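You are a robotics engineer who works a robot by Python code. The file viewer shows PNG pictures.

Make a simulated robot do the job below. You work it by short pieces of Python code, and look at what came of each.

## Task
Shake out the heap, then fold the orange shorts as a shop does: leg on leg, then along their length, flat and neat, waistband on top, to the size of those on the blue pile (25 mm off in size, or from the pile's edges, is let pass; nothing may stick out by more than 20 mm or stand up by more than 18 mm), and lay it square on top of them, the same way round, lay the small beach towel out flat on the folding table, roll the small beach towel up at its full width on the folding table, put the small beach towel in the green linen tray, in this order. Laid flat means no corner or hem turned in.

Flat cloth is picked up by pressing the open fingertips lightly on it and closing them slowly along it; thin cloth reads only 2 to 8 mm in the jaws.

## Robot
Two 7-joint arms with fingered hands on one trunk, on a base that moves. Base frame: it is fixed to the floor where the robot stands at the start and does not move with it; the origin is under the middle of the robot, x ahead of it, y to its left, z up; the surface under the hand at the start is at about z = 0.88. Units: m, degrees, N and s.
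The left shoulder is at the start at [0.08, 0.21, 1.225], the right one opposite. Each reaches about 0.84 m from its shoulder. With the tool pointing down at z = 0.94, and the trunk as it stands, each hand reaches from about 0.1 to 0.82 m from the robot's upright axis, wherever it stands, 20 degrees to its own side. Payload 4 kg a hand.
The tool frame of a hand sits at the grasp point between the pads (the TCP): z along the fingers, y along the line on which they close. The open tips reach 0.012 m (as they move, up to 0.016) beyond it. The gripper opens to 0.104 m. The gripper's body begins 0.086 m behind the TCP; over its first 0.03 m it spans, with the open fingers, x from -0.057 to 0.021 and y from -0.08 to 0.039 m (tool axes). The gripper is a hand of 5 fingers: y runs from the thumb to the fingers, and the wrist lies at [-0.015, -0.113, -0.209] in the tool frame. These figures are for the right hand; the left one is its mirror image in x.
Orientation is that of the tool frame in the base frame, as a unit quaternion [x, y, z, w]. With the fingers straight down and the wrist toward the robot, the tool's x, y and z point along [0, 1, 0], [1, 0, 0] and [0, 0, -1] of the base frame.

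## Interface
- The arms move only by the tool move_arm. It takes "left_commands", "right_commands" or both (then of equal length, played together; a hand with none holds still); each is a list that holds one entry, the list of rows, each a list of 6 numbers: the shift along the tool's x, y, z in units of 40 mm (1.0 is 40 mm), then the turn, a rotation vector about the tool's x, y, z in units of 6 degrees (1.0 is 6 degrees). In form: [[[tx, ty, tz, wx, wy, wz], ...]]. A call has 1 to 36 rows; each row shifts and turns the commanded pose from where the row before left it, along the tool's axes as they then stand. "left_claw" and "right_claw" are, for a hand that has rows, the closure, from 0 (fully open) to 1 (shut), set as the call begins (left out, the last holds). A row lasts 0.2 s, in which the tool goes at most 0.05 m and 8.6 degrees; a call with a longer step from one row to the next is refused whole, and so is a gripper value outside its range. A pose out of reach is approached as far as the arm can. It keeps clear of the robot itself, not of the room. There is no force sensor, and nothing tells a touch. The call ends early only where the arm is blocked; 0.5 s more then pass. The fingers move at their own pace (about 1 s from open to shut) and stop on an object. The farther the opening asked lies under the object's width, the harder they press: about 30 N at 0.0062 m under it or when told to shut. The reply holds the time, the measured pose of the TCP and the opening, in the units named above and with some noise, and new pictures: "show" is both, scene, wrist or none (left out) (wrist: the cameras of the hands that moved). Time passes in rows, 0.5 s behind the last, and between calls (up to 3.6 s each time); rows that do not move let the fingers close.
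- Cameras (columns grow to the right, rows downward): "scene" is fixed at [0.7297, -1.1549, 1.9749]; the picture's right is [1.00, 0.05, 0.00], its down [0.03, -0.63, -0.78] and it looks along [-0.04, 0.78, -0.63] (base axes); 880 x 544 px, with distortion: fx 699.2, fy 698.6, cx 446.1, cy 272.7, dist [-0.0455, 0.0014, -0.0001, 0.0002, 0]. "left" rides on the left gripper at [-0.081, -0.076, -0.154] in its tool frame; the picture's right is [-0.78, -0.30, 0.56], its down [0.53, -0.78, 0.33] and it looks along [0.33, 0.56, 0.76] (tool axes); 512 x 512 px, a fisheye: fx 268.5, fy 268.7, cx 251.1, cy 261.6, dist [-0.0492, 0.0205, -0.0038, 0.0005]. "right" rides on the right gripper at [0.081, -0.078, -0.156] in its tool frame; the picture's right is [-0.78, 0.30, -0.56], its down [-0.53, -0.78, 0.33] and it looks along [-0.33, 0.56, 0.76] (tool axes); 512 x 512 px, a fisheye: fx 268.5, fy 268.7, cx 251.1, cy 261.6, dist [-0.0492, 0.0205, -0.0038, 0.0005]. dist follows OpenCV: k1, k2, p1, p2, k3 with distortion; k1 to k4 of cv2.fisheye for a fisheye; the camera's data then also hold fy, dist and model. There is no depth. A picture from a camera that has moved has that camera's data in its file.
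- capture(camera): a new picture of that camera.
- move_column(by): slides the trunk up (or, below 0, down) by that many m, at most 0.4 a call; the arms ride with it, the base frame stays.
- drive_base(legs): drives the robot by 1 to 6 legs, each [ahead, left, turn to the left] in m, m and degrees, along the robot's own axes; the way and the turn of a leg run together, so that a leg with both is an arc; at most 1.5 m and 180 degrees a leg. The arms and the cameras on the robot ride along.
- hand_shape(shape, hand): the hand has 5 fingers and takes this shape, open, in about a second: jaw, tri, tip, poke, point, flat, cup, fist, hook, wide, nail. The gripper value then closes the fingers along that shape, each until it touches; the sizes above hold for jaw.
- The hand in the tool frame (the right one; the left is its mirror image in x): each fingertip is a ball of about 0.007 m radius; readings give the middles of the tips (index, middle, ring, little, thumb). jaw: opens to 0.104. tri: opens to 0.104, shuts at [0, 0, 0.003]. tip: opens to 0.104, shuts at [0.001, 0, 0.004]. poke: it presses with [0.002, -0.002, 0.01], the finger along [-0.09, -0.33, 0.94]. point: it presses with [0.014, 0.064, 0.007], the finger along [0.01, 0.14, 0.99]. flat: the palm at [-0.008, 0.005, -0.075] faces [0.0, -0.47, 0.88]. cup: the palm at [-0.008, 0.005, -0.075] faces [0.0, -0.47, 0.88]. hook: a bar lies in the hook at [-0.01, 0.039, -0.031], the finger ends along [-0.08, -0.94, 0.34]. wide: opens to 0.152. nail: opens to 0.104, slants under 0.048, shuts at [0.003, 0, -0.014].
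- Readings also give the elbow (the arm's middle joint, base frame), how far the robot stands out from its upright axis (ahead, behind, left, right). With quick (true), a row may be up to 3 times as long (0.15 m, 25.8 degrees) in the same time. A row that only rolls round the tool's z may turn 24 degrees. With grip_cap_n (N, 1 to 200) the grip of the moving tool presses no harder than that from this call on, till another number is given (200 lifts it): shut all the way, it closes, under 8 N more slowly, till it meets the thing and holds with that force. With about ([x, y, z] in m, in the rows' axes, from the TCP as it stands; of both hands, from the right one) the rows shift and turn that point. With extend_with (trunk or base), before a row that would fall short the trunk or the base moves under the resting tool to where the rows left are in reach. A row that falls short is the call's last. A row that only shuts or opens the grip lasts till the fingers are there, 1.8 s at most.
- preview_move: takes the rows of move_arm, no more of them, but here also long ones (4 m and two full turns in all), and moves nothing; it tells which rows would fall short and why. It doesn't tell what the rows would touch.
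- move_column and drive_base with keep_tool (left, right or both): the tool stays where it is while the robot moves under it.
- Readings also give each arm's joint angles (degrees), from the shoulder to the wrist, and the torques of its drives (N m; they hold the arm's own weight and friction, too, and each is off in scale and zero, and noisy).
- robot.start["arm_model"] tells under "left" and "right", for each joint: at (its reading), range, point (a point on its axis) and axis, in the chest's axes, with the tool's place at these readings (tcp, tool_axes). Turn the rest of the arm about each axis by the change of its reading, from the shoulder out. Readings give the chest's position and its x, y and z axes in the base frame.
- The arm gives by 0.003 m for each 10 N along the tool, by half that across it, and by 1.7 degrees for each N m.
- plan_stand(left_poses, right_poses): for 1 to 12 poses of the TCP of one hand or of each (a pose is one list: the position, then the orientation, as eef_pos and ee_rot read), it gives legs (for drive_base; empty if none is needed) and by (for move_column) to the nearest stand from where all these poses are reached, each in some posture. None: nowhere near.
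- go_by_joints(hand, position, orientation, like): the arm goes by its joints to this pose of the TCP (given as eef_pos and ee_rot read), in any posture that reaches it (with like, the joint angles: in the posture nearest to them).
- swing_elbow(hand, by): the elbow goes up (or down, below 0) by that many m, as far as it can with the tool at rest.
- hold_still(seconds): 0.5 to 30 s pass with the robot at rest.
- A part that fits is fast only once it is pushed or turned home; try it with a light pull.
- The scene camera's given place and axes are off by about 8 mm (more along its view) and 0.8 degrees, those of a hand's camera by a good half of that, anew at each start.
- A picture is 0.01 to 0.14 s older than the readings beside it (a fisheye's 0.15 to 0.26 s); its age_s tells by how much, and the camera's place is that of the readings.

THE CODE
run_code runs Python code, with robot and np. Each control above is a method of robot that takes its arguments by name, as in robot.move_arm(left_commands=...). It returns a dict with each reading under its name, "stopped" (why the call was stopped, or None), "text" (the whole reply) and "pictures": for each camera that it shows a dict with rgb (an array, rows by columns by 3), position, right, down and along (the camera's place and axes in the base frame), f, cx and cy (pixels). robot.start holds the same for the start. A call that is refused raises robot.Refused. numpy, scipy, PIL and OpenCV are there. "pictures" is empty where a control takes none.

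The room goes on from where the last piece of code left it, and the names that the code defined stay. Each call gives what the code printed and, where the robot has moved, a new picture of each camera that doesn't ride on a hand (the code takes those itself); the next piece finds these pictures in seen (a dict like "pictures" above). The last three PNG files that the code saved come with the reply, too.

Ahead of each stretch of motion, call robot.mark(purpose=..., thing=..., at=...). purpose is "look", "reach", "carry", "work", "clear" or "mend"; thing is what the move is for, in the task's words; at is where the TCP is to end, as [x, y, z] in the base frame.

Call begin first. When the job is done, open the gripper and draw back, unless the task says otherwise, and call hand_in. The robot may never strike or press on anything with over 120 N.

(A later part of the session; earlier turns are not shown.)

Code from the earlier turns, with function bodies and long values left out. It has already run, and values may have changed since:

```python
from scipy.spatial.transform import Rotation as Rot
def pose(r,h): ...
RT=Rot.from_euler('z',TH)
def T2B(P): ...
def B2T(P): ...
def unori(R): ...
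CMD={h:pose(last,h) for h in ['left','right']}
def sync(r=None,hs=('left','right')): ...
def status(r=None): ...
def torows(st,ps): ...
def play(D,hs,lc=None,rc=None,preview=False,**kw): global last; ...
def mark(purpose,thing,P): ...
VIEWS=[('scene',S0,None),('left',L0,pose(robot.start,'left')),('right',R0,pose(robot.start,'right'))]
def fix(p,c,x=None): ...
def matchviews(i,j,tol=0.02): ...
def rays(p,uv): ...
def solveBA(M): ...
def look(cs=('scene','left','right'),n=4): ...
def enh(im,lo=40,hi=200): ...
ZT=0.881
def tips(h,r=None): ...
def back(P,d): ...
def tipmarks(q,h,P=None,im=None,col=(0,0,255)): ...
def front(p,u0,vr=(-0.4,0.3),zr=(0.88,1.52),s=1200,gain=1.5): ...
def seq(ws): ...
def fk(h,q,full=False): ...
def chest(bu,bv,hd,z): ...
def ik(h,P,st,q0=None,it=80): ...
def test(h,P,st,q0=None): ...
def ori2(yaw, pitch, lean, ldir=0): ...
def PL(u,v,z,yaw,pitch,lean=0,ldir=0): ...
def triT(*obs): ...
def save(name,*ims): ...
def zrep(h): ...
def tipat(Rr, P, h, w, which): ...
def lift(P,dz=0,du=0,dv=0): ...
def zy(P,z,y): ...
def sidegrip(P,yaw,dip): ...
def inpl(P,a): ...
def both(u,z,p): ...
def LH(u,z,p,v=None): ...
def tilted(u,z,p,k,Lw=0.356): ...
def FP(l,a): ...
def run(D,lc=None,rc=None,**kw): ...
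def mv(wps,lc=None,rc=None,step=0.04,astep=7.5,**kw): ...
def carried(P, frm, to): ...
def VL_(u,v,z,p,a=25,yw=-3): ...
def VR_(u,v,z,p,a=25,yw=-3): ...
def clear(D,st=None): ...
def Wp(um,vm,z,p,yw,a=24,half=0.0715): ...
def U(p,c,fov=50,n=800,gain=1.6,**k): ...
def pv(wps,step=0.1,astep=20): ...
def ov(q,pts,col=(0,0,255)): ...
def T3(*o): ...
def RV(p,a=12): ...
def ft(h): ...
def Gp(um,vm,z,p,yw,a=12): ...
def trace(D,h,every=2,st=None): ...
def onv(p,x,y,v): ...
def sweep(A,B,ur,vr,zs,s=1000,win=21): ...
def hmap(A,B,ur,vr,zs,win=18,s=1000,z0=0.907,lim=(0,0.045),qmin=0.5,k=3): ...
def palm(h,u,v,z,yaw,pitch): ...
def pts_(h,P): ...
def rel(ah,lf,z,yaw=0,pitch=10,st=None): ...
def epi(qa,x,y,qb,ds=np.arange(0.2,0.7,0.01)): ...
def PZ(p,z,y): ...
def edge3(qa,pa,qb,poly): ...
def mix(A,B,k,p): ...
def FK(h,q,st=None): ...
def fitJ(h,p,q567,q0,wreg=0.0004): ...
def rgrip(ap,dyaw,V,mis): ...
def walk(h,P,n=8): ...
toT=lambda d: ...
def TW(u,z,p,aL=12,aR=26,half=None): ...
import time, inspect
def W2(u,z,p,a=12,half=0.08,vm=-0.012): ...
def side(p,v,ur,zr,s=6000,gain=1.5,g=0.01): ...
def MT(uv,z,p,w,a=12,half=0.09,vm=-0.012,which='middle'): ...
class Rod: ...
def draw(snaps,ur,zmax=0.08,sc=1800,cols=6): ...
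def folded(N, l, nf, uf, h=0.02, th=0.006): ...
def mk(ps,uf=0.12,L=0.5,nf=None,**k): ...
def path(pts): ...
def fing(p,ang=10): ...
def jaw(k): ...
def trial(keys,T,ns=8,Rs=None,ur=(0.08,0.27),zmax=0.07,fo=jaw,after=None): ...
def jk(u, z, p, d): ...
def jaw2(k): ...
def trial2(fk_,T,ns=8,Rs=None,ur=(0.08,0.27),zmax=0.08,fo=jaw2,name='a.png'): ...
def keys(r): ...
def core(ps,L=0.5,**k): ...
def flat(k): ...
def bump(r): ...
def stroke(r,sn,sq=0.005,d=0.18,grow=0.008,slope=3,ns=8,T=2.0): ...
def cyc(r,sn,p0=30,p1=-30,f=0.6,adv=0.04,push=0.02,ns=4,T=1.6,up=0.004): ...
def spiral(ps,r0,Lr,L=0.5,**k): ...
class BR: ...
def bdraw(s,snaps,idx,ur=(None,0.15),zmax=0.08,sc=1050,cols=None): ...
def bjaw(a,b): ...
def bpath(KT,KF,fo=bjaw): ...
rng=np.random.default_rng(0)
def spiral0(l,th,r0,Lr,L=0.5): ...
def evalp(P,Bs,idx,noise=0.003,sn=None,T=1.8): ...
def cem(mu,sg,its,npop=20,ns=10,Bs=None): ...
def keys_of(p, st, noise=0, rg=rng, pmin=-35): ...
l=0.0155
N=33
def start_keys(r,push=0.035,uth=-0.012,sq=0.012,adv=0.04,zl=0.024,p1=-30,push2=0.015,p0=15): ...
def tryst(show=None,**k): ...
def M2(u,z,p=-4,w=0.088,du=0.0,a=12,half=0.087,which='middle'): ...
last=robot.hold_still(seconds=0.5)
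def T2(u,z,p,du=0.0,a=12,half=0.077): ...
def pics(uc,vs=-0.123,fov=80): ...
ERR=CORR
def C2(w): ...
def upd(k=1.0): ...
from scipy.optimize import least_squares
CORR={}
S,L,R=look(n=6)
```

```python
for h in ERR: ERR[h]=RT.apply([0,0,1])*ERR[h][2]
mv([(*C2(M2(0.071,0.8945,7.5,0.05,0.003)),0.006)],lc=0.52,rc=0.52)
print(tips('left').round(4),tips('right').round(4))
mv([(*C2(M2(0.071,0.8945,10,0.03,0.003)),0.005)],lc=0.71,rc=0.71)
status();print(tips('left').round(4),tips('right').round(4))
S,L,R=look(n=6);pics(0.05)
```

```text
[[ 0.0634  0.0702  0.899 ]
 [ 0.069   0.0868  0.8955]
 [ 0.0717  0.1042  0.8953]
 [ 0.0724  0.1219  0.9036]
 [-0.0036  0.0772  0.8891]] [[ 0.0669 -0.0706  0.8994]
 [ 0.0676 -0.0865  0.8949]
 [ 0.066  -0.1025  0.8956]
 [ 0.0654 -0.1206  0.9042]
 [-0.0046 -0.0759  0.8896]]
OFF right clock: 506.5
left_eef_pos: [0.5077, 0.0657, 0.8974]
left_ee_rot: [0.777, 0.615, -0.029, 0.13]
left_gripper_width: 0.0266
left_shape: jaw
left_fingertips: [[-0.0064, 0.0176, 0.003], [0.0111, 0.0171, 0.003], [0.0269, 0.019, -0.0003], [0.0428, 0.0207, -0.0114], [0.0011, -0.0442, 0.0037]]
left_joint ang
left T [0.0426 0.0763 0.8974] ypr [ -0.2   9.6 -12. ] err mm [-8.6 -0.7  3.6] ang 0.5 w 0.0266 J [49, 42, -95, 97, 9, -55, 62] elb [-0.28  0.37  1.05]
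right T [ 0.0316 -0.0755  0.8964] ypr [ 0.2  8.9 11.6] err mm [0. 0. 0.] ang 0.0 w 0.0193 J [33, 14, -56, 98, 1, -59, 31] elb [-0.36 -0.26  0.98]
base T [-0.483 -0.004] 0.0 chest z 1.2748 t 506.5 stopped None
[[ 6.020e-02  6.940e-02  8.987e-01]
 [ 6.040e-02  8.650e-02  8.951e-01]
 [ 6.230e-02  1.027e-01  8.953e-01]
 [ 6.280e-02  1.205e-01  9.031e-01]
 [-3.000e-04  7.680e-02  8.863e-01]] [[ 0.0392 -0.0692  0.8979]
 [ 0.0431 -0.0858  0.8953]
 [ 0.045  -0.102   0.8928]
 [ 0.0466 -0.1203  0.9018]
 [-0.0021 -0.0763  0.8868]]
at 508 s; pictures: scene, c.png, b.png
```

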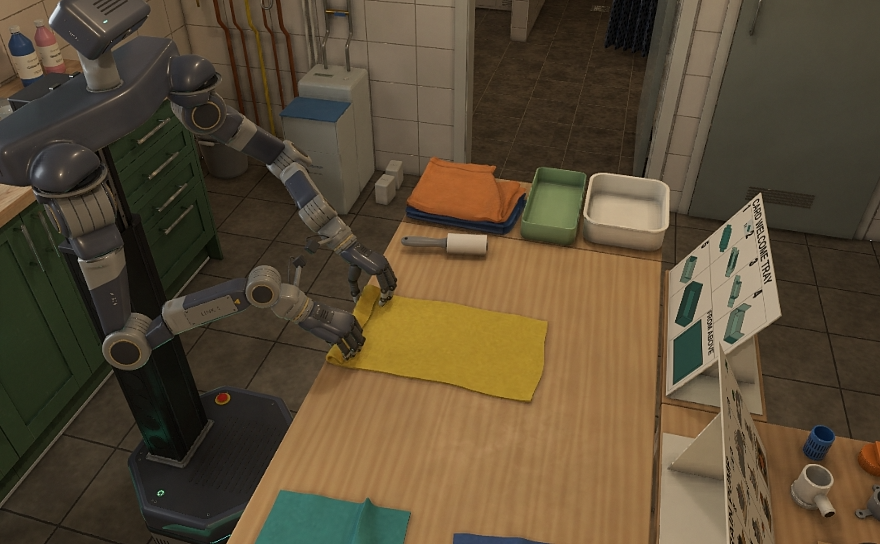

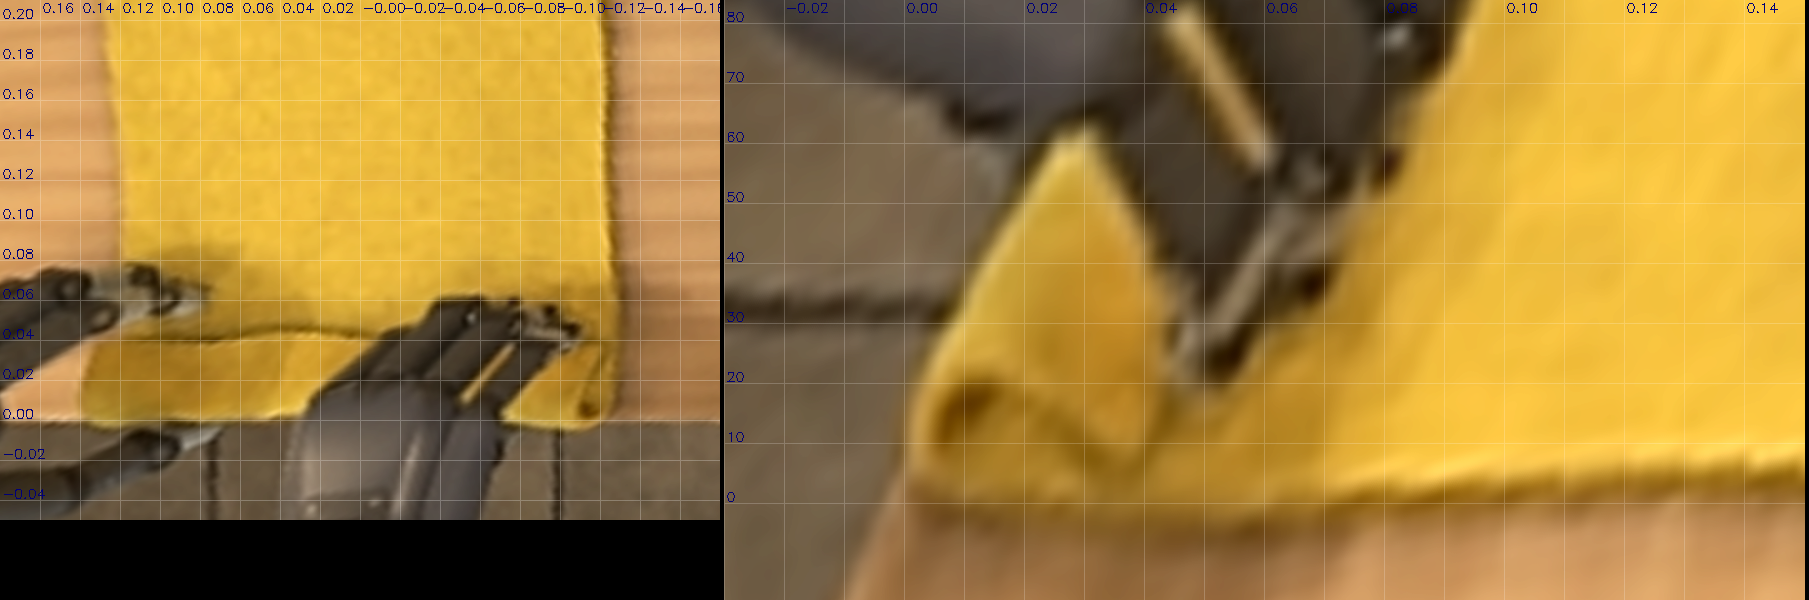

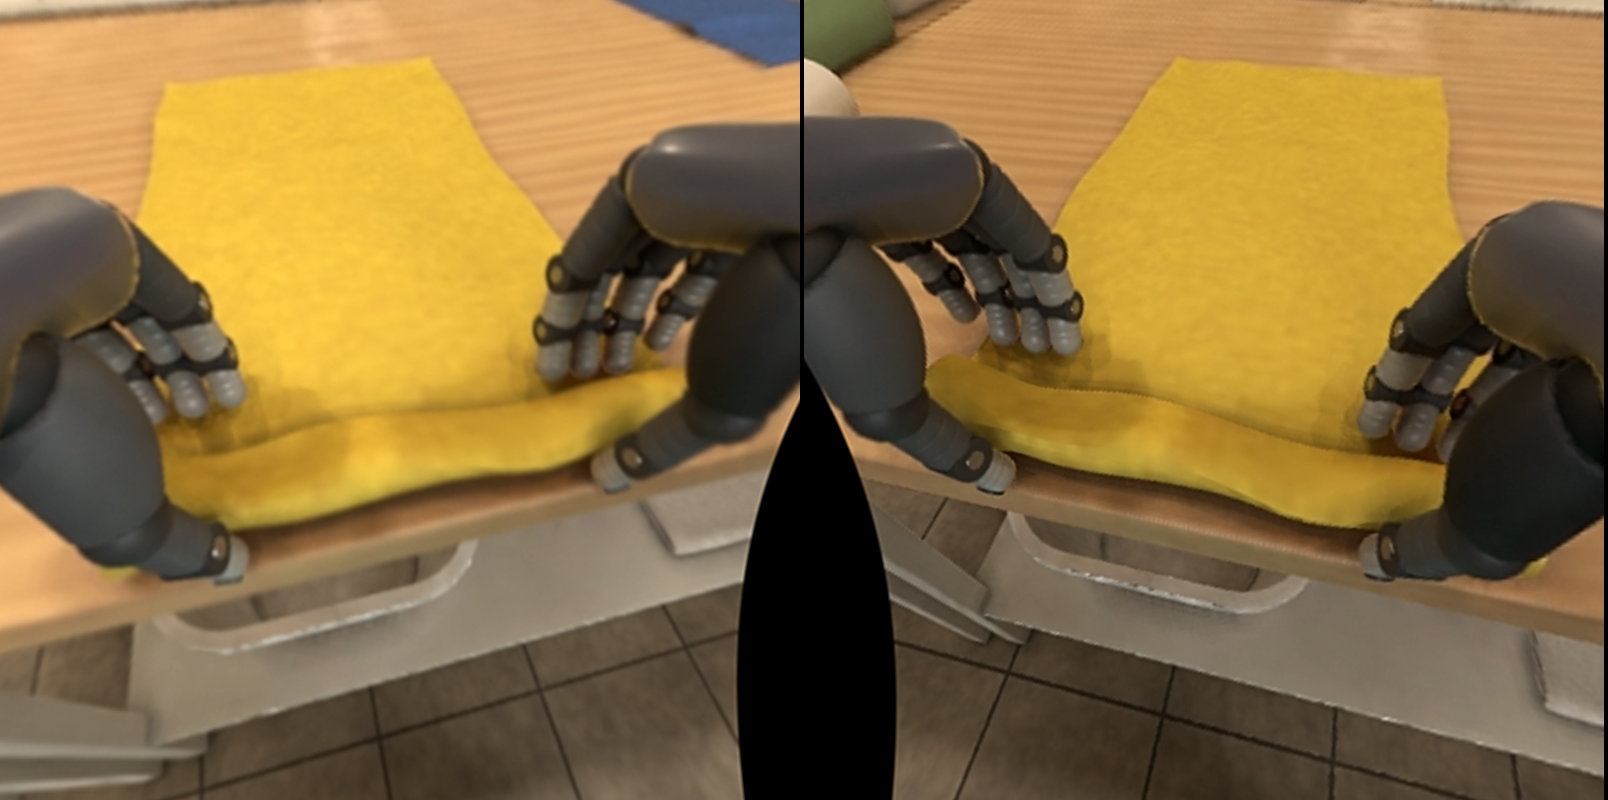

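```python
print(last['text'])
print(B2T(CMD['left'][0]),B2T(CMD['right'][0]))
```

```text
clock: 506.5
left_eef_pos: [0.5077, 0.0657, 0.8974]
left_ee_rot: [0.777, 0.615, -0.029, 0.13]
left_gripper_width: 0.0266
left_shape: jaw
left_fingertips: [[-0.0064, 0.0176, 0.003], [0.0111, 0.0171, 0.003], [0.0269, 0.019, -0.0003], [0.0428, 0.0207, -0.0114], [0.0011, -0.0442, 0.0037]]
left_joint angles: [49.1, 41.6, -95.0, 96.7, 9.4, -54.6, 62.1]
left_joint torques: [1.26, 11.25, 8.61, 2.7, -2.97, 2.15, -0.12]
left_elbow: [0.2491, 0.4221, 1.0494]
right_eef_pos: [0.4651, -0.0805, 0.8964]
right_ee_rot: [0.765, 0.631, 0.127, -0.004]
right_gripper_width: 0.0193
right_shape: jaw
right_fingertips: [[0.0062, 0.0077, 0.001], [-0.0107, 0.0111, 0.0007], [-0.0271, 0.0125, 0.0001], [-0.0433, 0.0154, -0.012], [-0.0015, -0.0348, 0.0041]]
right_joint angles: [32.7, 13.6, -56.4, 97.6, 0.7, -59.4, 30.6]
right_joint torques: [2.28, 9.68, 4.02, 3.87, -1.99, 5.44, 0.18]
right_elbow: [0.0437, -0.1818, 0.981]
left joints allow a turn about the tool's z of: [350.0, -140.0]
right joints allow a turn about the tool's z of: [110.0, -210.0]
trunk travel left (down, up): [-0.65, 0.19]
robot x, y, heading: [-0.0231, 0.0973, -12.1]
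stands out: [0.575, 0.271, 0.45, 0.319]
chest position: [-0.0269, 0.0982, 1.2748]
chest axes: [[0.9777, -0.2099, 0.0061], [0.2099, 0.9777, -0.0002], [-0.0059, 0.0015, 1.0]]
[0.05125768 0.07707202 0.89380886] [ 0.03163882 -0.07554631  0.8964    ]
at 508 s; pictures: none, as the robot has not moved
```

```python
mark('mend','small beach towel',M2(0.045,0.896,5,0.03)[1])
ERR['right']=np.zeros(3)
mv([(*C2(M2(0.044,0.8955,9,0.03,0.001)),0.008),(*C2(M2(0.045,0.8955,5,0.03,0.001)),0.004)])
status();print(tips('left').round(4),tips('right').round(4),last['left_joint torques'],last['right_joint torques'])
S,L,R=look(n=6);pics(0.04)
```

```text
OFF right clock: 509.7
left_eef_pos: [0.4903, 0.0714, 0.8997]
left_ee_rot: [0.776, 0.619, -0.05, 0.106]
left_gripper_width: 0.0295
left_shape: jaw
left_fingertips: [[-0.006, 0.0218, 0.0035], [0.011, 0.0218, 0.0038], [0.0269, 0.0232, -0.0003], [0.0418, 0.0251, -0.0115], [-0.0006, -0.0227, 0.0023]]
left_joint a
left T [0.0244 0.0783 0.8997] ypr [ -0.1   5.9 -12.1] err mm [0.9 1.2 2.9] ang 0.9 w 0.0295 J [51, 41, -96, 101, 12, -59, 60] elb [-0.29  0.37  1.05]
right T [ 0.0332 -0.0777  0.8968] ypr [ 0.2  6.  12.1] err mm [0. 0. 0.] ang 0.0 w 0.0178 J [33, 15, -56, 98, 3, -63, 30] elb [-0.35 -0.26  0.98]
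base T [-0.483 -0.004] 0.0 chest z 1.2751 t 509.7 stopped None
[[0.0463 0.0716 0.8998]
 [0.0468 0.0882 0.8959]
 [0.0481 0.1046 0.8968]
 [0.0492 0.1215 0.9047]
 [0.0021 0.0772 0.8953]] [[ 0.0471 -0.071   0.8956]
 [ 0.0459 -0.0879  0.8925]
 [ 0.0409 -0.1039  0.891 ]
 [ 0.0424 -0.1228  0.9004]
 [-0.0013 -0.076   0.8881]] [-0.34, 6.33, 4.54, 4.91, -0.65, 0.96, -0.15] [1.36, 7.48, 2.98, 5.53, -1.19, 3.49, 0.13]
at 510 s; pictures: scene, c.png, b.png
```

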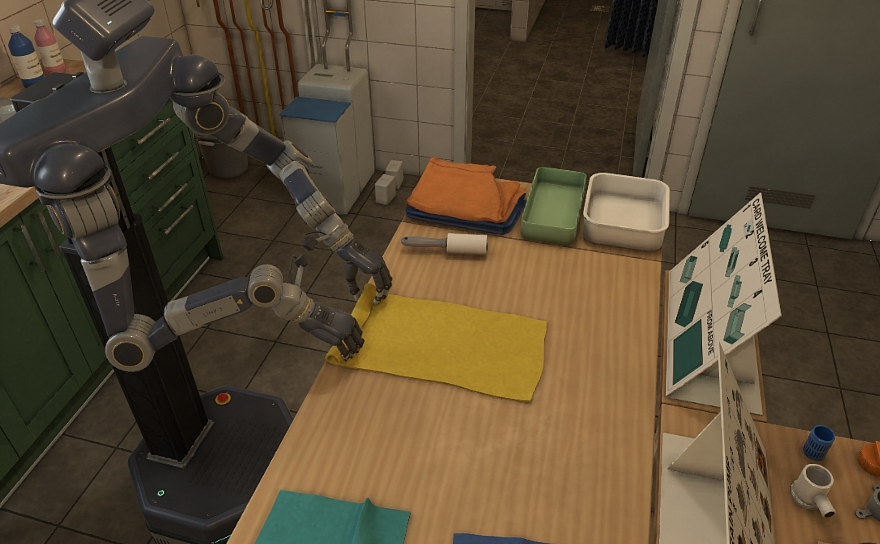

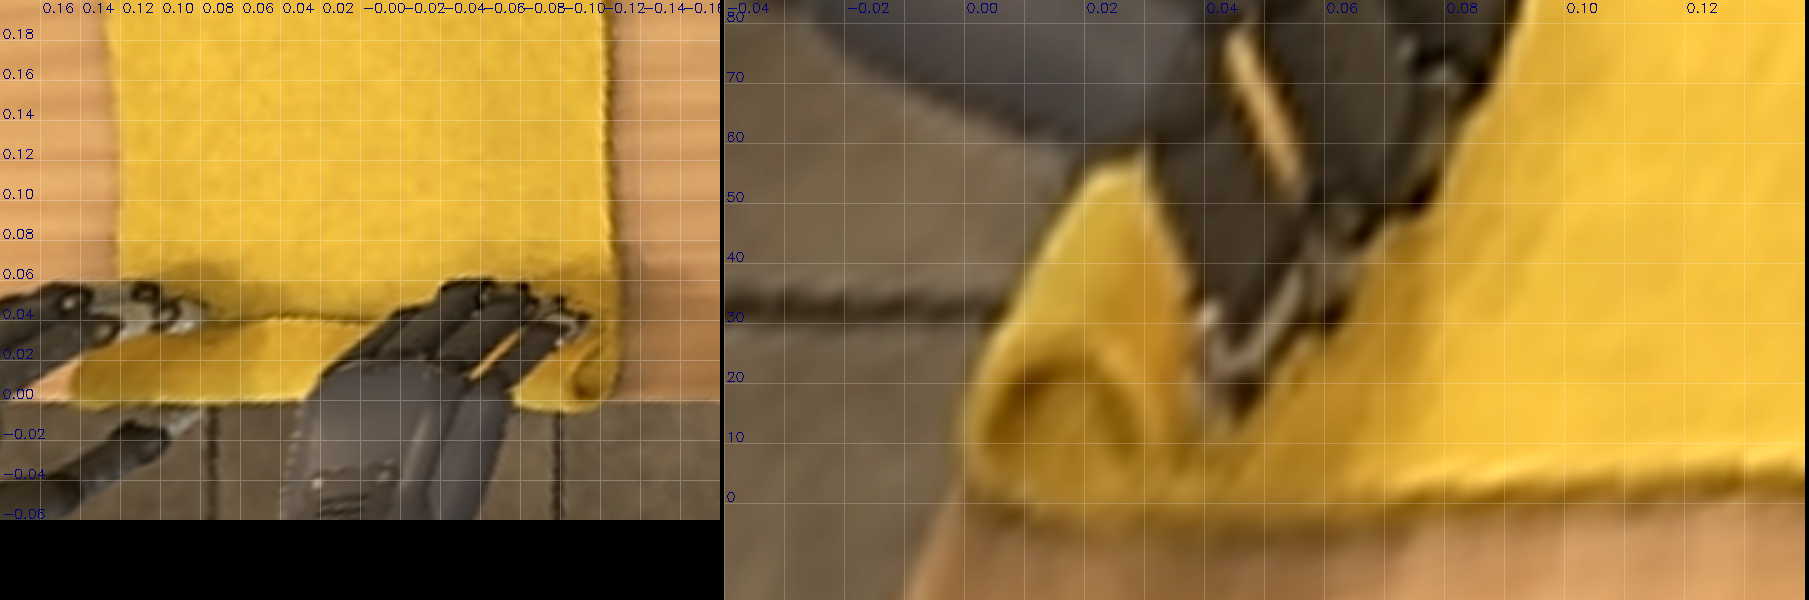

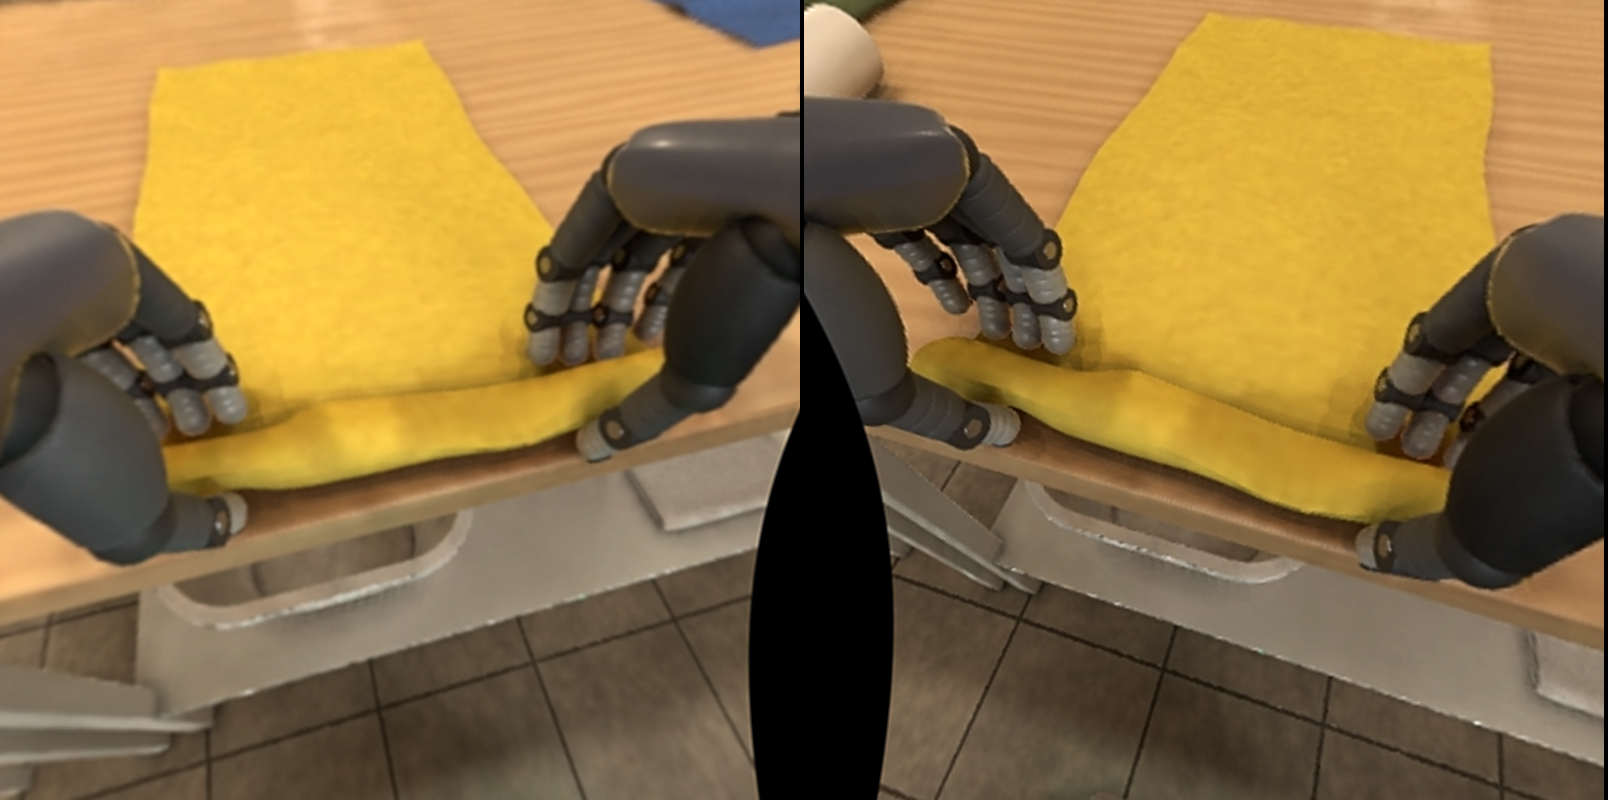

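```python
Co=M2(0.071,0.8945,10,0.03,0.003)[1];Co=(Co[0]-[0,0,0.002],Co[1])
Sy=(T2B([0.03163882,-0.07554631,0.8964]),Rot.from_quat([0.765,0.631,0.127,-0.004]));Tg=M2(0.045,0.8955,5,0.03,0.001)[1]
CMD['right']=(Co[0]+Co[1].apply(Sy[1].inv().apply(Tg[0]-Sy[0])),Co[1]*Sy[1].inv()*Tg[1]);print(B2T(CMD['right'][0]),unori(CMD['right'][1]))
def run(D,lc=None,rc=None,**kw):
    hs=[h for h in D if D[h]]
    t=robot.preview_move(**{h+'_commands':[torows(CMD[h],D[h][:36])] for h in hs})['text']
    if not t.startswith('every row is in reach'):
        print('NOT RUN:',t.split('\n')[0]);raise RuntimeError('out of reach')
    r=play(D,hs,lc,rc,**kw)
    for h in hs:
        e=np.linalg.norm(pose(last,h)[0]-CMD[h][0])
        if e>0.008: print('OFF',h,round(e,4))
        if r['stopped']: sync(hs=(h,))
    return r
ERR['right']=np.array([0,0,0.002])
mv([(None,C2(M2(0.044,0.8965,5,0.03,0.0))[1],0.005)])
status();print(tips('left').round(4),tips('right').round(4),last['left_joint torques'],last['right_joint torques'])
S,L,R=look(n=6);pics(0.04)
```

```text
[ 0.03509371 -0.07858772  0.89793513] [-0.20394043  6.12674878 12.35498547]
left T [0.0248 0.0782 0.8995] ypr [ -0.1   5.9 -12.1] err mm [1.3 1.2 2.7] ang 0.9 w 0.0295 J [51, 41, -96, 101, 12, -60, 60] elb [-0.29  0.37  1.05]
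right T [ 0.0223 -0.0767  0.8986] ypr [ 0.1  5.4 11.4] err mm [ 0.7  0.3 -0.2] ang 0.7 w 0.0174 J [33, 13, -56, 101, 2, -65, 30] elb [-0.36 -0.26  0.98]
base T [-0.483 -0.004] 0.0 chest z 1.2743 t 510.7 stopped None
[[0.0467 0.0716 0.8996]
 [0.0472 0.0882 0.8957]
 [0.0485 0.1046 0.8966]
 [0.0497 0.1215 0.9045]
 [0.0025 0.0772 0.8951]] [[ 0.0362 -0.0701  0.8972]
 [ 0.0358 -0.0867  0.8938]
 [ 0.0321 -0.1023  0.8936]
 [ 0.0314 -0.1218  0.9026]
 [ 0.0054 -0.0763  0.8934]] [-0.24, 6.48, 4.37, 4.66, -0.57, 0.94, -0.17] [-0.55, 5.1, 1.27, 4.88, -0.28, 1.12, 0.12]
at 511 s; pictures: scene, c.png, b.png
```

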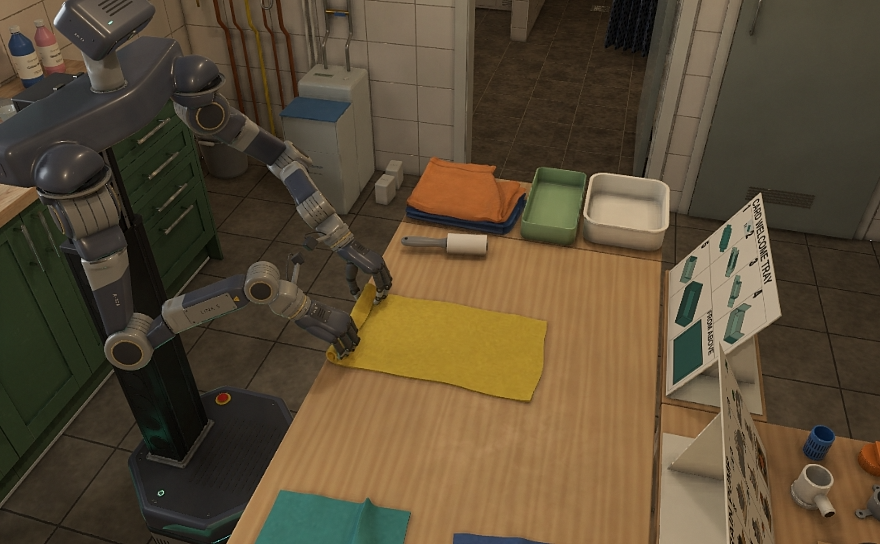

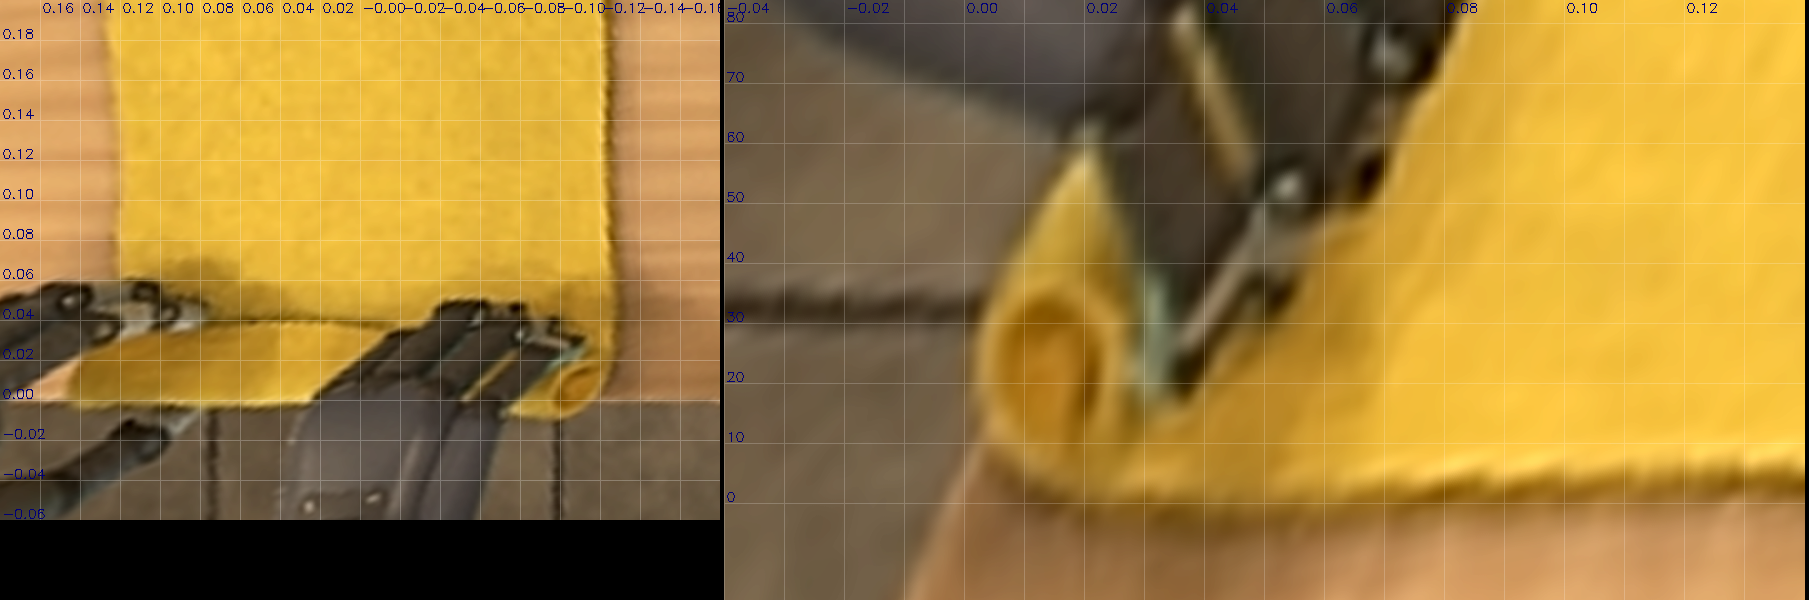

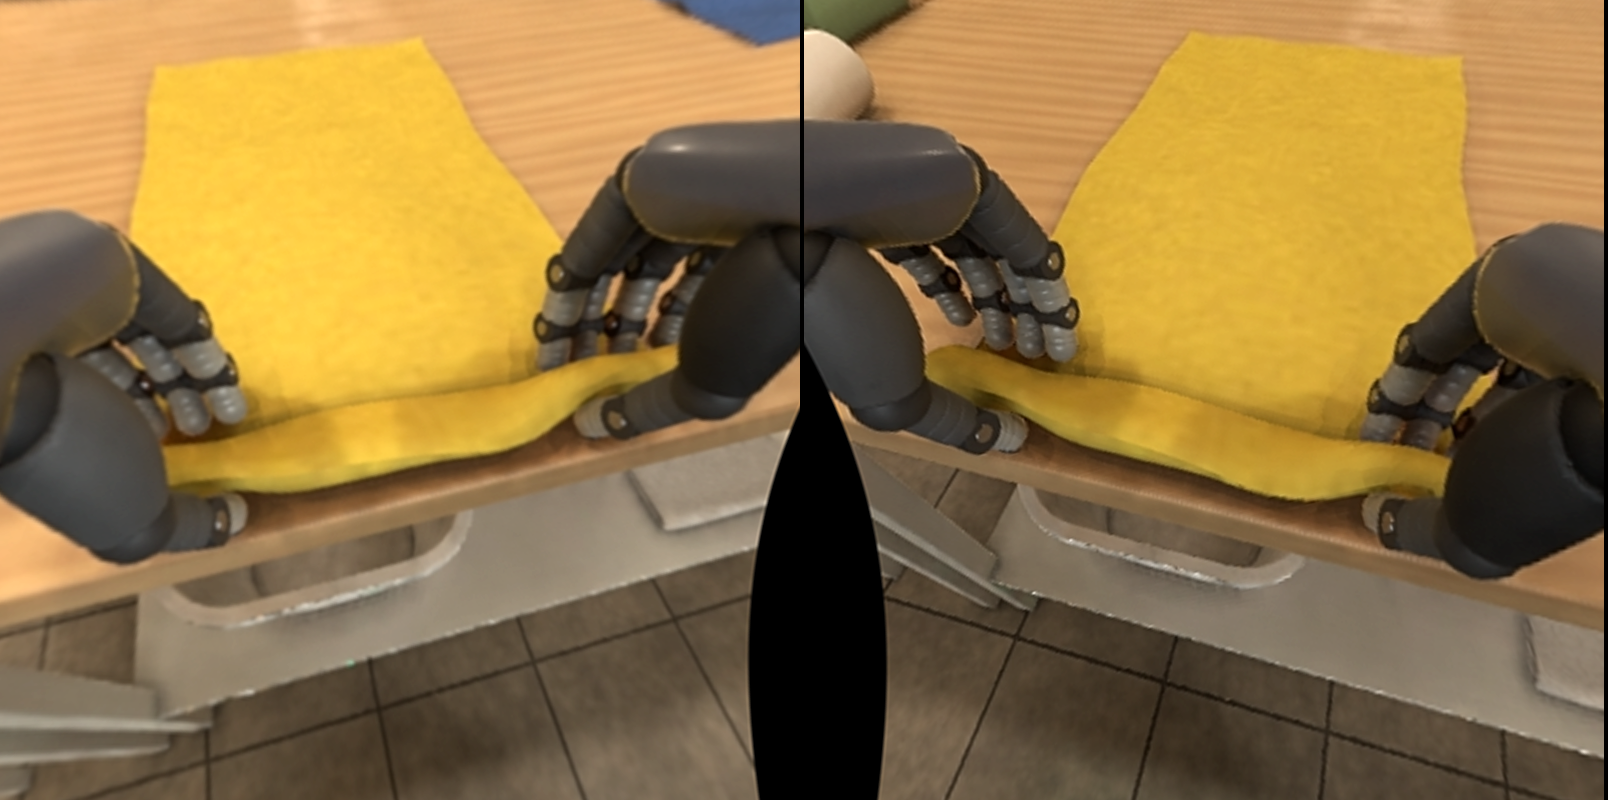

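```python
class BF(BR):
    def __init__(s,*a,af=0.15,**k):
        BR.__init__(s,*a,**k);s.af=np.broadcast_to(np.array(af,float),(s.B,)).copy();e=np.diff(s.x,axis=1);s.pl=np.angle(e[:,1:]/e[:,:-1])
    def sub(s,idx):
        r=BF(s.x[idx],s.l,s.c[idx],s.th[idx],s.mc[idx],s.mh[idx],s.mt[idx],s.dt,af=s.af[idx]);r.st=s.st[idx].copy();r.SC=s.SC[idx].copy();r.pl=s.pl[idx].copy();return r
import textwrap
g=textwrap.dedent(inspect.getsource(BR.go)).replace("M=s.kb*(np.angle(t[:,1:]*t[:,:-1].conj())+0.02*","an=np.angle(t[:,1:]*t[:,:-1].conj());s.pl=np.clip(s.pl,an-s.af[:,None],an+s.af[:,None]);M=s.kb*(an+(an-s.pl)+0.02*")
ns_={};exec(g,globals(),ns_);BF.go=ns_['go']
XS=[];PP=[];AF=[]
for k in range(32):
    th=rng.uniform(0.005,0.0062);x=folded(N,l,4,0.12,th=th);XS.append(x[:,0]+1j*x[:,1]);PP.append((rng.uniform(0.013,0.017),th,rng.uniform(0.45,0.9),rng.uniform(0.7,1.2)));AF.append(rng.uniform(0.0,0.35))
G0=BF(XS,l,*np.array(PP).T,af=AF);G0.go(None,0.3);o=np.ones(32);uf=0.135+rng.normal(0,0.003,32)
KT=[0.07*o+0.012j,0.05*o+0.012j,uf-0.06+0.012j,uf-0.042+0.013j];KF=[0.195*o+0.014j,0.16*o+0.014j,uf+0.0145j,uf+0.0145j];sn=[]
G0.go(bpath(KT,KF),1.2,sn);st=G0.stats();print(st['turn'].round(),st['W'].round(3),st['h'].round(3));save('a.png',bdraw(G0,sn,range(32),ur=(0.06,0.18),zmax=0.05,sc=1900,cols=8))
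```

```text
[180. 241. 181. 242. 239. 181. 182. 239. 223. 242. 238. 242. 215. 245.
 242. 179. 242. 241. 235. 178. 181. 244. 179. 235. 239. 242. 178. 247.
 236. 242. 243. 177.] [0.034 0.028 0.034 0.026 0.028 0.034 0.034 0.027 0.03  0.027 0.027 0.027
 0.031 0.034 0.027 0.032 0.026 0.027 0.028 0.033 0.034 0.027 0.033 0.028
 0.028 0.027 0.034 0.031 0.028 0.028 0.027 0.033] [0.018 0.025 0.017 0.025 0.024 0.018 0.017 0.024 0.02  0.024 0.023 0.025
 0.02  0.025 0.025 0.019 0.025 0.025 0.024 0.019 0.017 0.025 0.018 0.023
 0.024 0.026 0.019 0.034 0.023 0.025 0.026 0.019]
at 511 s; pictures: a.png
```

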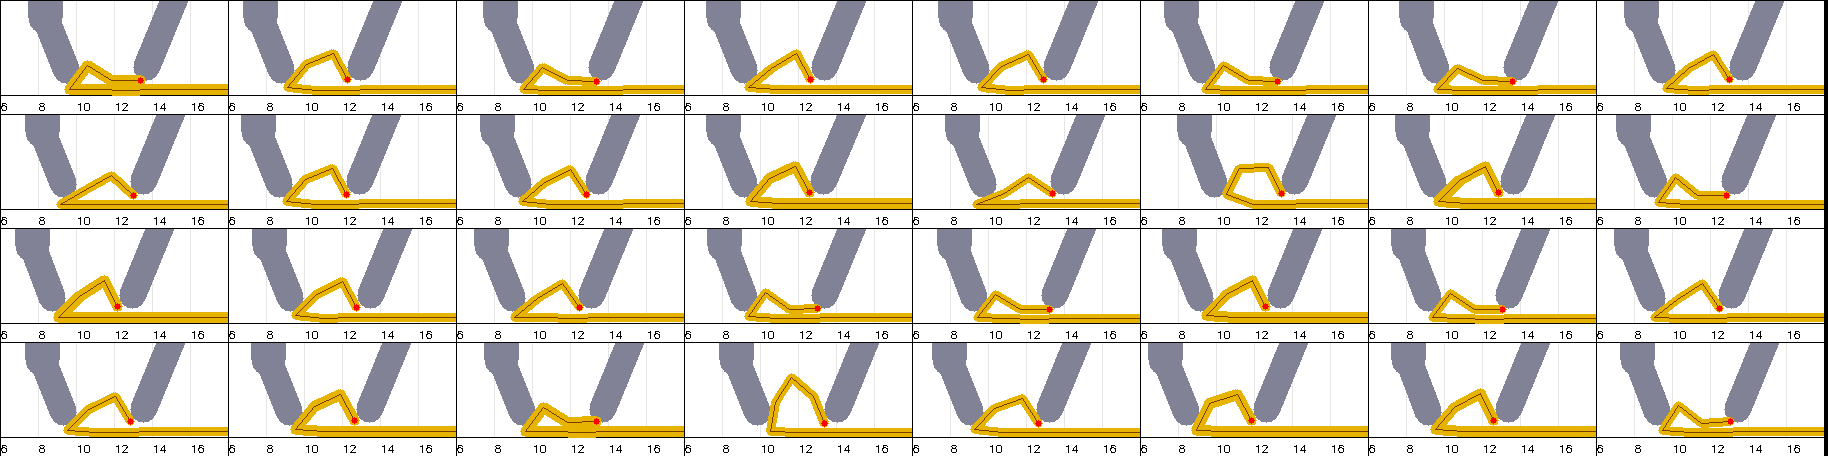

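```python
XS=[];PP=[];AF=[]
for k in range(40):
    l_=l;th=rng.uniform(0.005,0.0062)
    ang=[[-80,-45,45,100],[-85,-20,50,115],[-90,-50,20,85,150]][k%3] # directions from the hem backwards are given reversed below
    x=[0.128+1j*(1.5*th+0.001)]
    for a in ang: x.append(x[-1]-l*np.exp(1j*np.radians(a)))
    x=np.array(x);x=x.real+1j*np.maximum(x.imag,th/2);x=np.r_[x,x[-1].real+l*np.arange(1,N-len(x)+1)+1j*th/2]
    XS.append(x);PP.append((rng.uniform(0.013,0.018),th,rng.uniform(0.45,0.9),rng.uniform(0.7,1.2)));AF.append(rng.uniform(0.0,0.3))
G0=BF(XS,l,*np.array(PP).T,af=AF);o=np.ones(40);sn=[]
G0.go(bpath([0.088*o+0.013j,0.095*o+0.013j],[0.139*o+0.0145j]*2),0.4,sn);st=G0.stats();print(st['turn'].round(),st['W'].round(3),st['h'].round(3));G0=G0.sub(np.nonzero((st['turn']>225)&(st['h']>0.027))[0]);print(G0.B)
def keysS(p,noise=0.002):
    B=len(p);o=np.ones(B);KT=[0.095*o+0.013j];KF=[0.139*o+0.0145j];dz=rng.normal(0,noise/2,B);du=rng.normal(0,noise,B)
    for k in range(p.shape[1]//4):
        q=p[:,4*k:4*k+4];m=0.117+du+q[:,0]*0.05+1j*(q[:,1]*0.05+dz);d=np.clip(0.014+q[:,3]*0.05,0.023,0.118)*np.exp(1j*np.radians(np.clip(q[:,2]*50,-42,30)))
        a=m-d/2;b=m+d/2;up=np.maximum(0,np.maximum(0.0095-a.imag,0.0145-b.imag))*1j;KT.append(a+up);KF.append(b+up)
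    KT.append(KT[-1]+0.04j);KF.append(KF[-1]+0.04j);KT.append(KT[-1]+0.01j);KF.append(KF[-1]+0.01j);return KT,KF
def evalp(P,Bs,idx,noise=0.002,sn=None,T=2.0):
    n=len(idx);r=Bs.sub(np.tile(idx,len(P)));st=r.stats();r.go(bpath(*keysS(np.repeat(P,n,0),noise)),T,sn,14 if sn is not None else 1);s2=r.stats()
    sc=np.clip((s2['turn']-180)/180,0,1.15)*(1-12*np.maximum(0,s2['W']-0.042))-2*np.abs(s2['far']-st['far'])-s2['rev']/400
    return np.nan_to_num(sc,nan=-2).reshape(len(P),n),r,st,s2
mu3=np.array([0.15,0.3,0.1,0.25, 0.5,0.45,-0.35,0.22, 0.9,0.45,-0.75,0.22, 1.4,0.42,-0.5,0.6, 2.0,0.45,-0.2,1.3]);sg3=np.array([0.12,0.05,0.15,0.06, 0.2,0.1,0.2,0.06, 0.25,0.1,0.1,0.06, 0.3,0.08,0.2,0.2, 0.3,0.08,0.15,0.3])
t0=time.time();mu3,sg3=cem(mu3,sg3,6,npop=20,ns=8,Bs=G0);print(time.time()-t0,mu3.round(2).reshape(-1,4))
sn=[];sc,r,s1,s2=evalp(mu3[None],G0,np.arange(G0.B),sn=sn);print(sc.round(2),s2['turn'].round(),s2['W'].round(3))
save('a.png',bdraw(r,sn,range(10),ur=(None,0.125),zmax=0.06))
```

```text
[245. 249. 260. 252. 249. 255. 247. 250. 260. 244. 247. 248. 251. 247.
 259. 245. 247. 253. 248. 250. 261. 251. 250. 263. 251. 242. 258. 250.
 250. 262. 250. 248. 253. 248. 245. 262. 249. 253. 261. 251.] [0.034 0.033 0.029 0.033 0.033 0.035 0.034 0.033 0.034 0.035 0.034 0.036
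 0.033 0.034 0.034 0.034 0.034 0.035 0.033 0.033 0.03  0.033 0.034 0.03
 0.033 0.034 0.034 0.033 0.033 0.029 0.033 0.034 0.035 0.033 0.034 0.029
 0.033 0.033 0.034 0.033] [0.032 0.034 0.035 0.034 0.033 0.036 0.033 0.034 0.036 0.032 0.031 0.035
 0.034 0.032 0.036 0.033 0.031 0.036 0.033 0.033 0.034 0.034 0.032 0.036
 0.034 0.032 0.036 0.034 0.033 0.034 0.034 0.032 0.036 0.034 0.032 0.033
 0.034 0.033 0.037 0.034]
40
0 0.85 [0.96 0.93 0.91 0.88 0.85]
1 0.91 [0.99 0.98 0.97 0.96 0.91]
2 0.86 [1.   1.   1.   0.99 0.98]
3 0.97 [1.   0.99 0.99 0.98 0.98]
4 0.99 [0.99 0.99 0.99 0.99 0.99]
5 0.99 [1.   0.99 0.99 0.99 0.99]
91.8822889328003 [[ 0.13  0.29  0.23  0.24]
 [ 0.75  0.43 -0.04  0.23]
 [ 0.64  0.53 -0.67  0.26]
 [ 1.07  0.37 -0.38  0.62]
 [ 2.02  0.53 -0.12  1.02]]
[[1.   1.   1.   0.97 0.99 1.   0.94 1.   0.99 1.   0.99 1.   1.   1.
  0.99 1.   1.   1.02 1.   1.   1.   0.96 1.   1.   0.97 1.   1.01 1.
  0.79 1.   0.95 1.   1.   1.   1.07 0.   1.   0.95 0.99 1.  ]] [360. 361. 361. 360. 359. 360. 361. 359. 359. 360. 359. 360. 359. 360.
 361. 360. 360. 369. 361. 360. 360. 361. 360. 360. 360. 368. 361. 359.
 322. 360. 364. 360. 360. 359. 377. 180. 361. 363. 361. 360.] [0.034 0.036 0.036 0.045 0.035 0.034 0.048 0.035 0.035 0.034 0.034 0.034
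 0.036 0.035 0.043 0.034 0.035 0.044 0.035 0.035 0.035 0.046 0.035 0.035
 0.045 0.045 0.042 0.036 0.042 0.036 0.048 0.034 0.034 0.041 0.043 0.051
 0.036 0.047 0.044 0.036]
at 511 s; pictures: a.png
```

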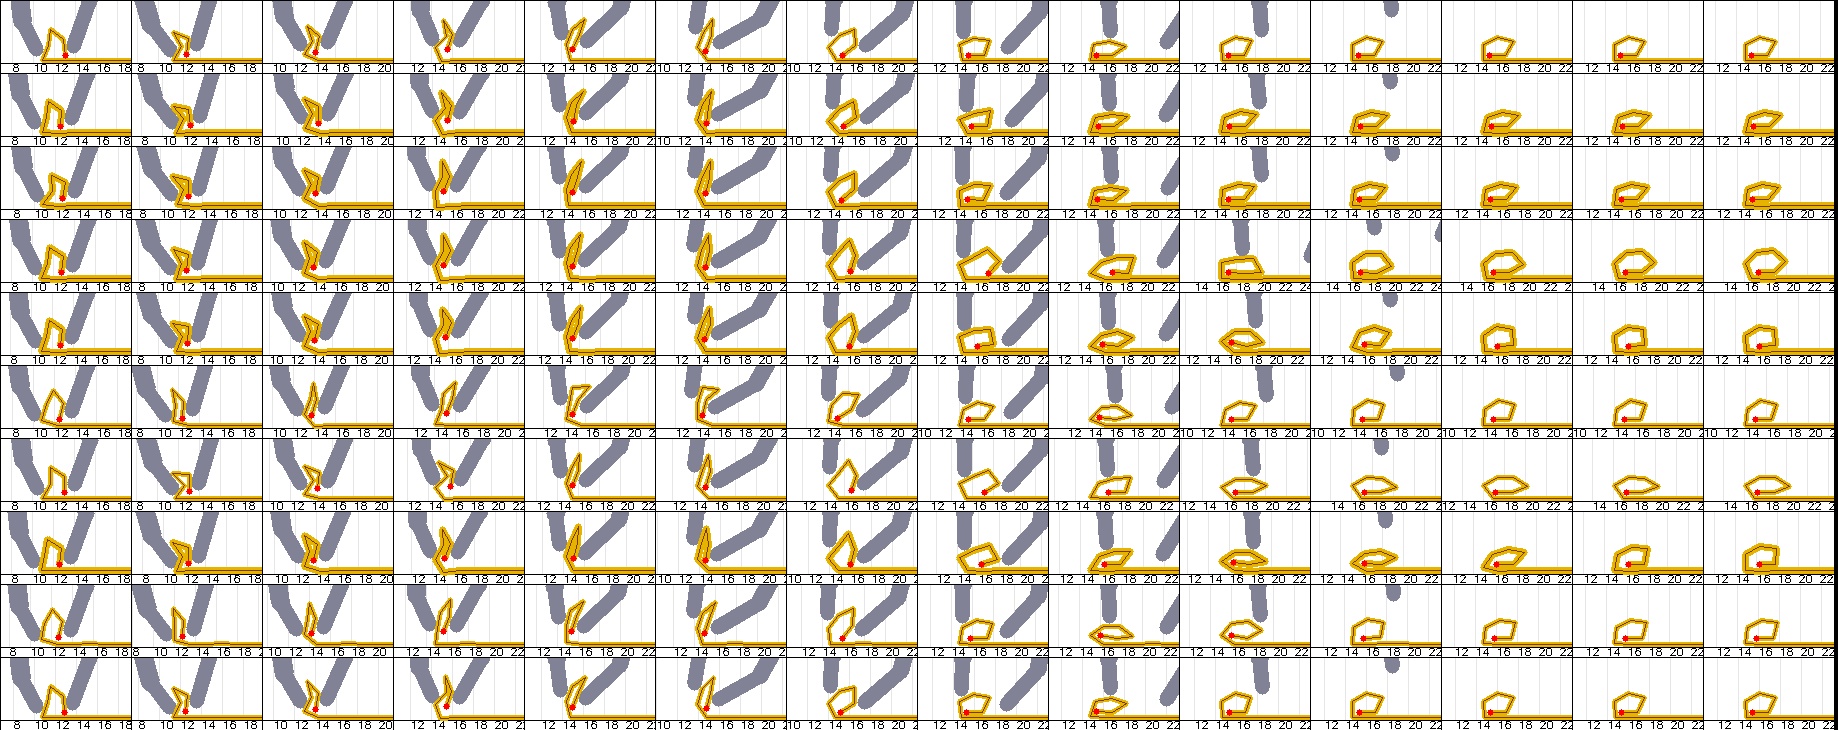

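```python
mu4=np.array([0.13,0.29,0.2,0.22, 0.5,0.43,-0.2,0.21, 0.7,0.5,-0.67,0.22, 1.1,0.38,-0.38,0.62, 2.0,0.53,-0.12,1.02])
sc,r,s1,s2=evalp(mu4[None],G0,np.arange(G0.B));print(sc.mean().round(2),s2['turn'].round(),s2['W'].mean().round(3))
def J2(u,z,p,du=0.0,a=12,half=0.077):
    w=T2(u,ZT+z,p,du,a,half);return C2(tuple(back(P,0.0035) for P in w))
ERR['left']=np.array([0,0,0.003]);ERR['right']=np.array([0,0,0.0005])
U0=0.023
mark('work','small beach towel',J2(U0+0.035,0.025,-33)[1])
mv([(*J2(U0+0.004,0.0145,8,0.001),0.003),J2(U0+0.004,0.0145,8,0.001)],lc=0.91,rc=0.91)
print(tips('left').round(4),tips('right').round(4))
mv([(*J2(U0+0.025,0.0215,-10),0.007),(*J2(U0+0.036,0.025,-33),0.007)],astep=6)
status();print(tips('left').round(4),tips('right').round(4))
S,L,R=look(n=6);pics(0.06)
```

```text
0.96 [361. 361. 360. 361. 361. 360. 365. 361. 362. 361. 360. 361. 361. 359.
 362. 361. 361. 361. 361. 361. 361. 361. 361. 360. 360. 361. 361. 361.
 360. 360. 361. 361. 360. 361. 361. 359. 361. 361. 361. 359.] 0.045
[[0.0395 0.0721 0.8979]
 [0.0375 0.0882 0.8943]
 [0.0368 0.1051 0.8921]
 [0.0376 0.1214 0.9023]
 [0.0216 0.0775 0.8952]] [[ 0.0358 -0.0729  0.8992]
 [ 0.0371 -0.0884  0.8943]
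 [ 0.0316 -0.1041  0.8946]
 [ 0.0334 -0.1226  0.9036]
 [ 0.0185 -0.0753  0.8976]]
left T [0.0609 0.0787 0.9084] ypr [ -0.4 -32.4 -12.1] err mm [-0.   1.   2.5] ang 0.6 w 0.0039 J [22, 62, -73, 62, 63, -80, 41] elb [-0.16  0.33  1.13]
right T [ 0.0609 -0.0766  0.9072] ypr [ -0.2 -32.8  11.5] err mm [ 0.1  1.1 -1.2] ang 0.5 w 0.0037 J [12, 50, -43, 61, 38, -92, 34] elb [-0.19 -0.27  1.07]
base T [-0.483 -0.004] 0.0 chest z 1.2746 t 514.2 stopped None
[[0.0675 0.0715 0.9007]
 [0.0656 0.0884 0.8999]
 [0.0602 0.1065 0.9019]
 [0.0663 0.1232 0.9077]
 [0.0493 0.0782 0.9126]] [[ 0.0675 -0.0697  0.9004]
 [ 0.0639 -0.0872  0.8983]
 [ 0.0592 -0.1036  0.9006]
 [ 0.066  -0.1203  0.9072]
 [ 0.0483 -0.0753  0.9121]]
at 514 s; pictures: scene, c.png, b.png
```

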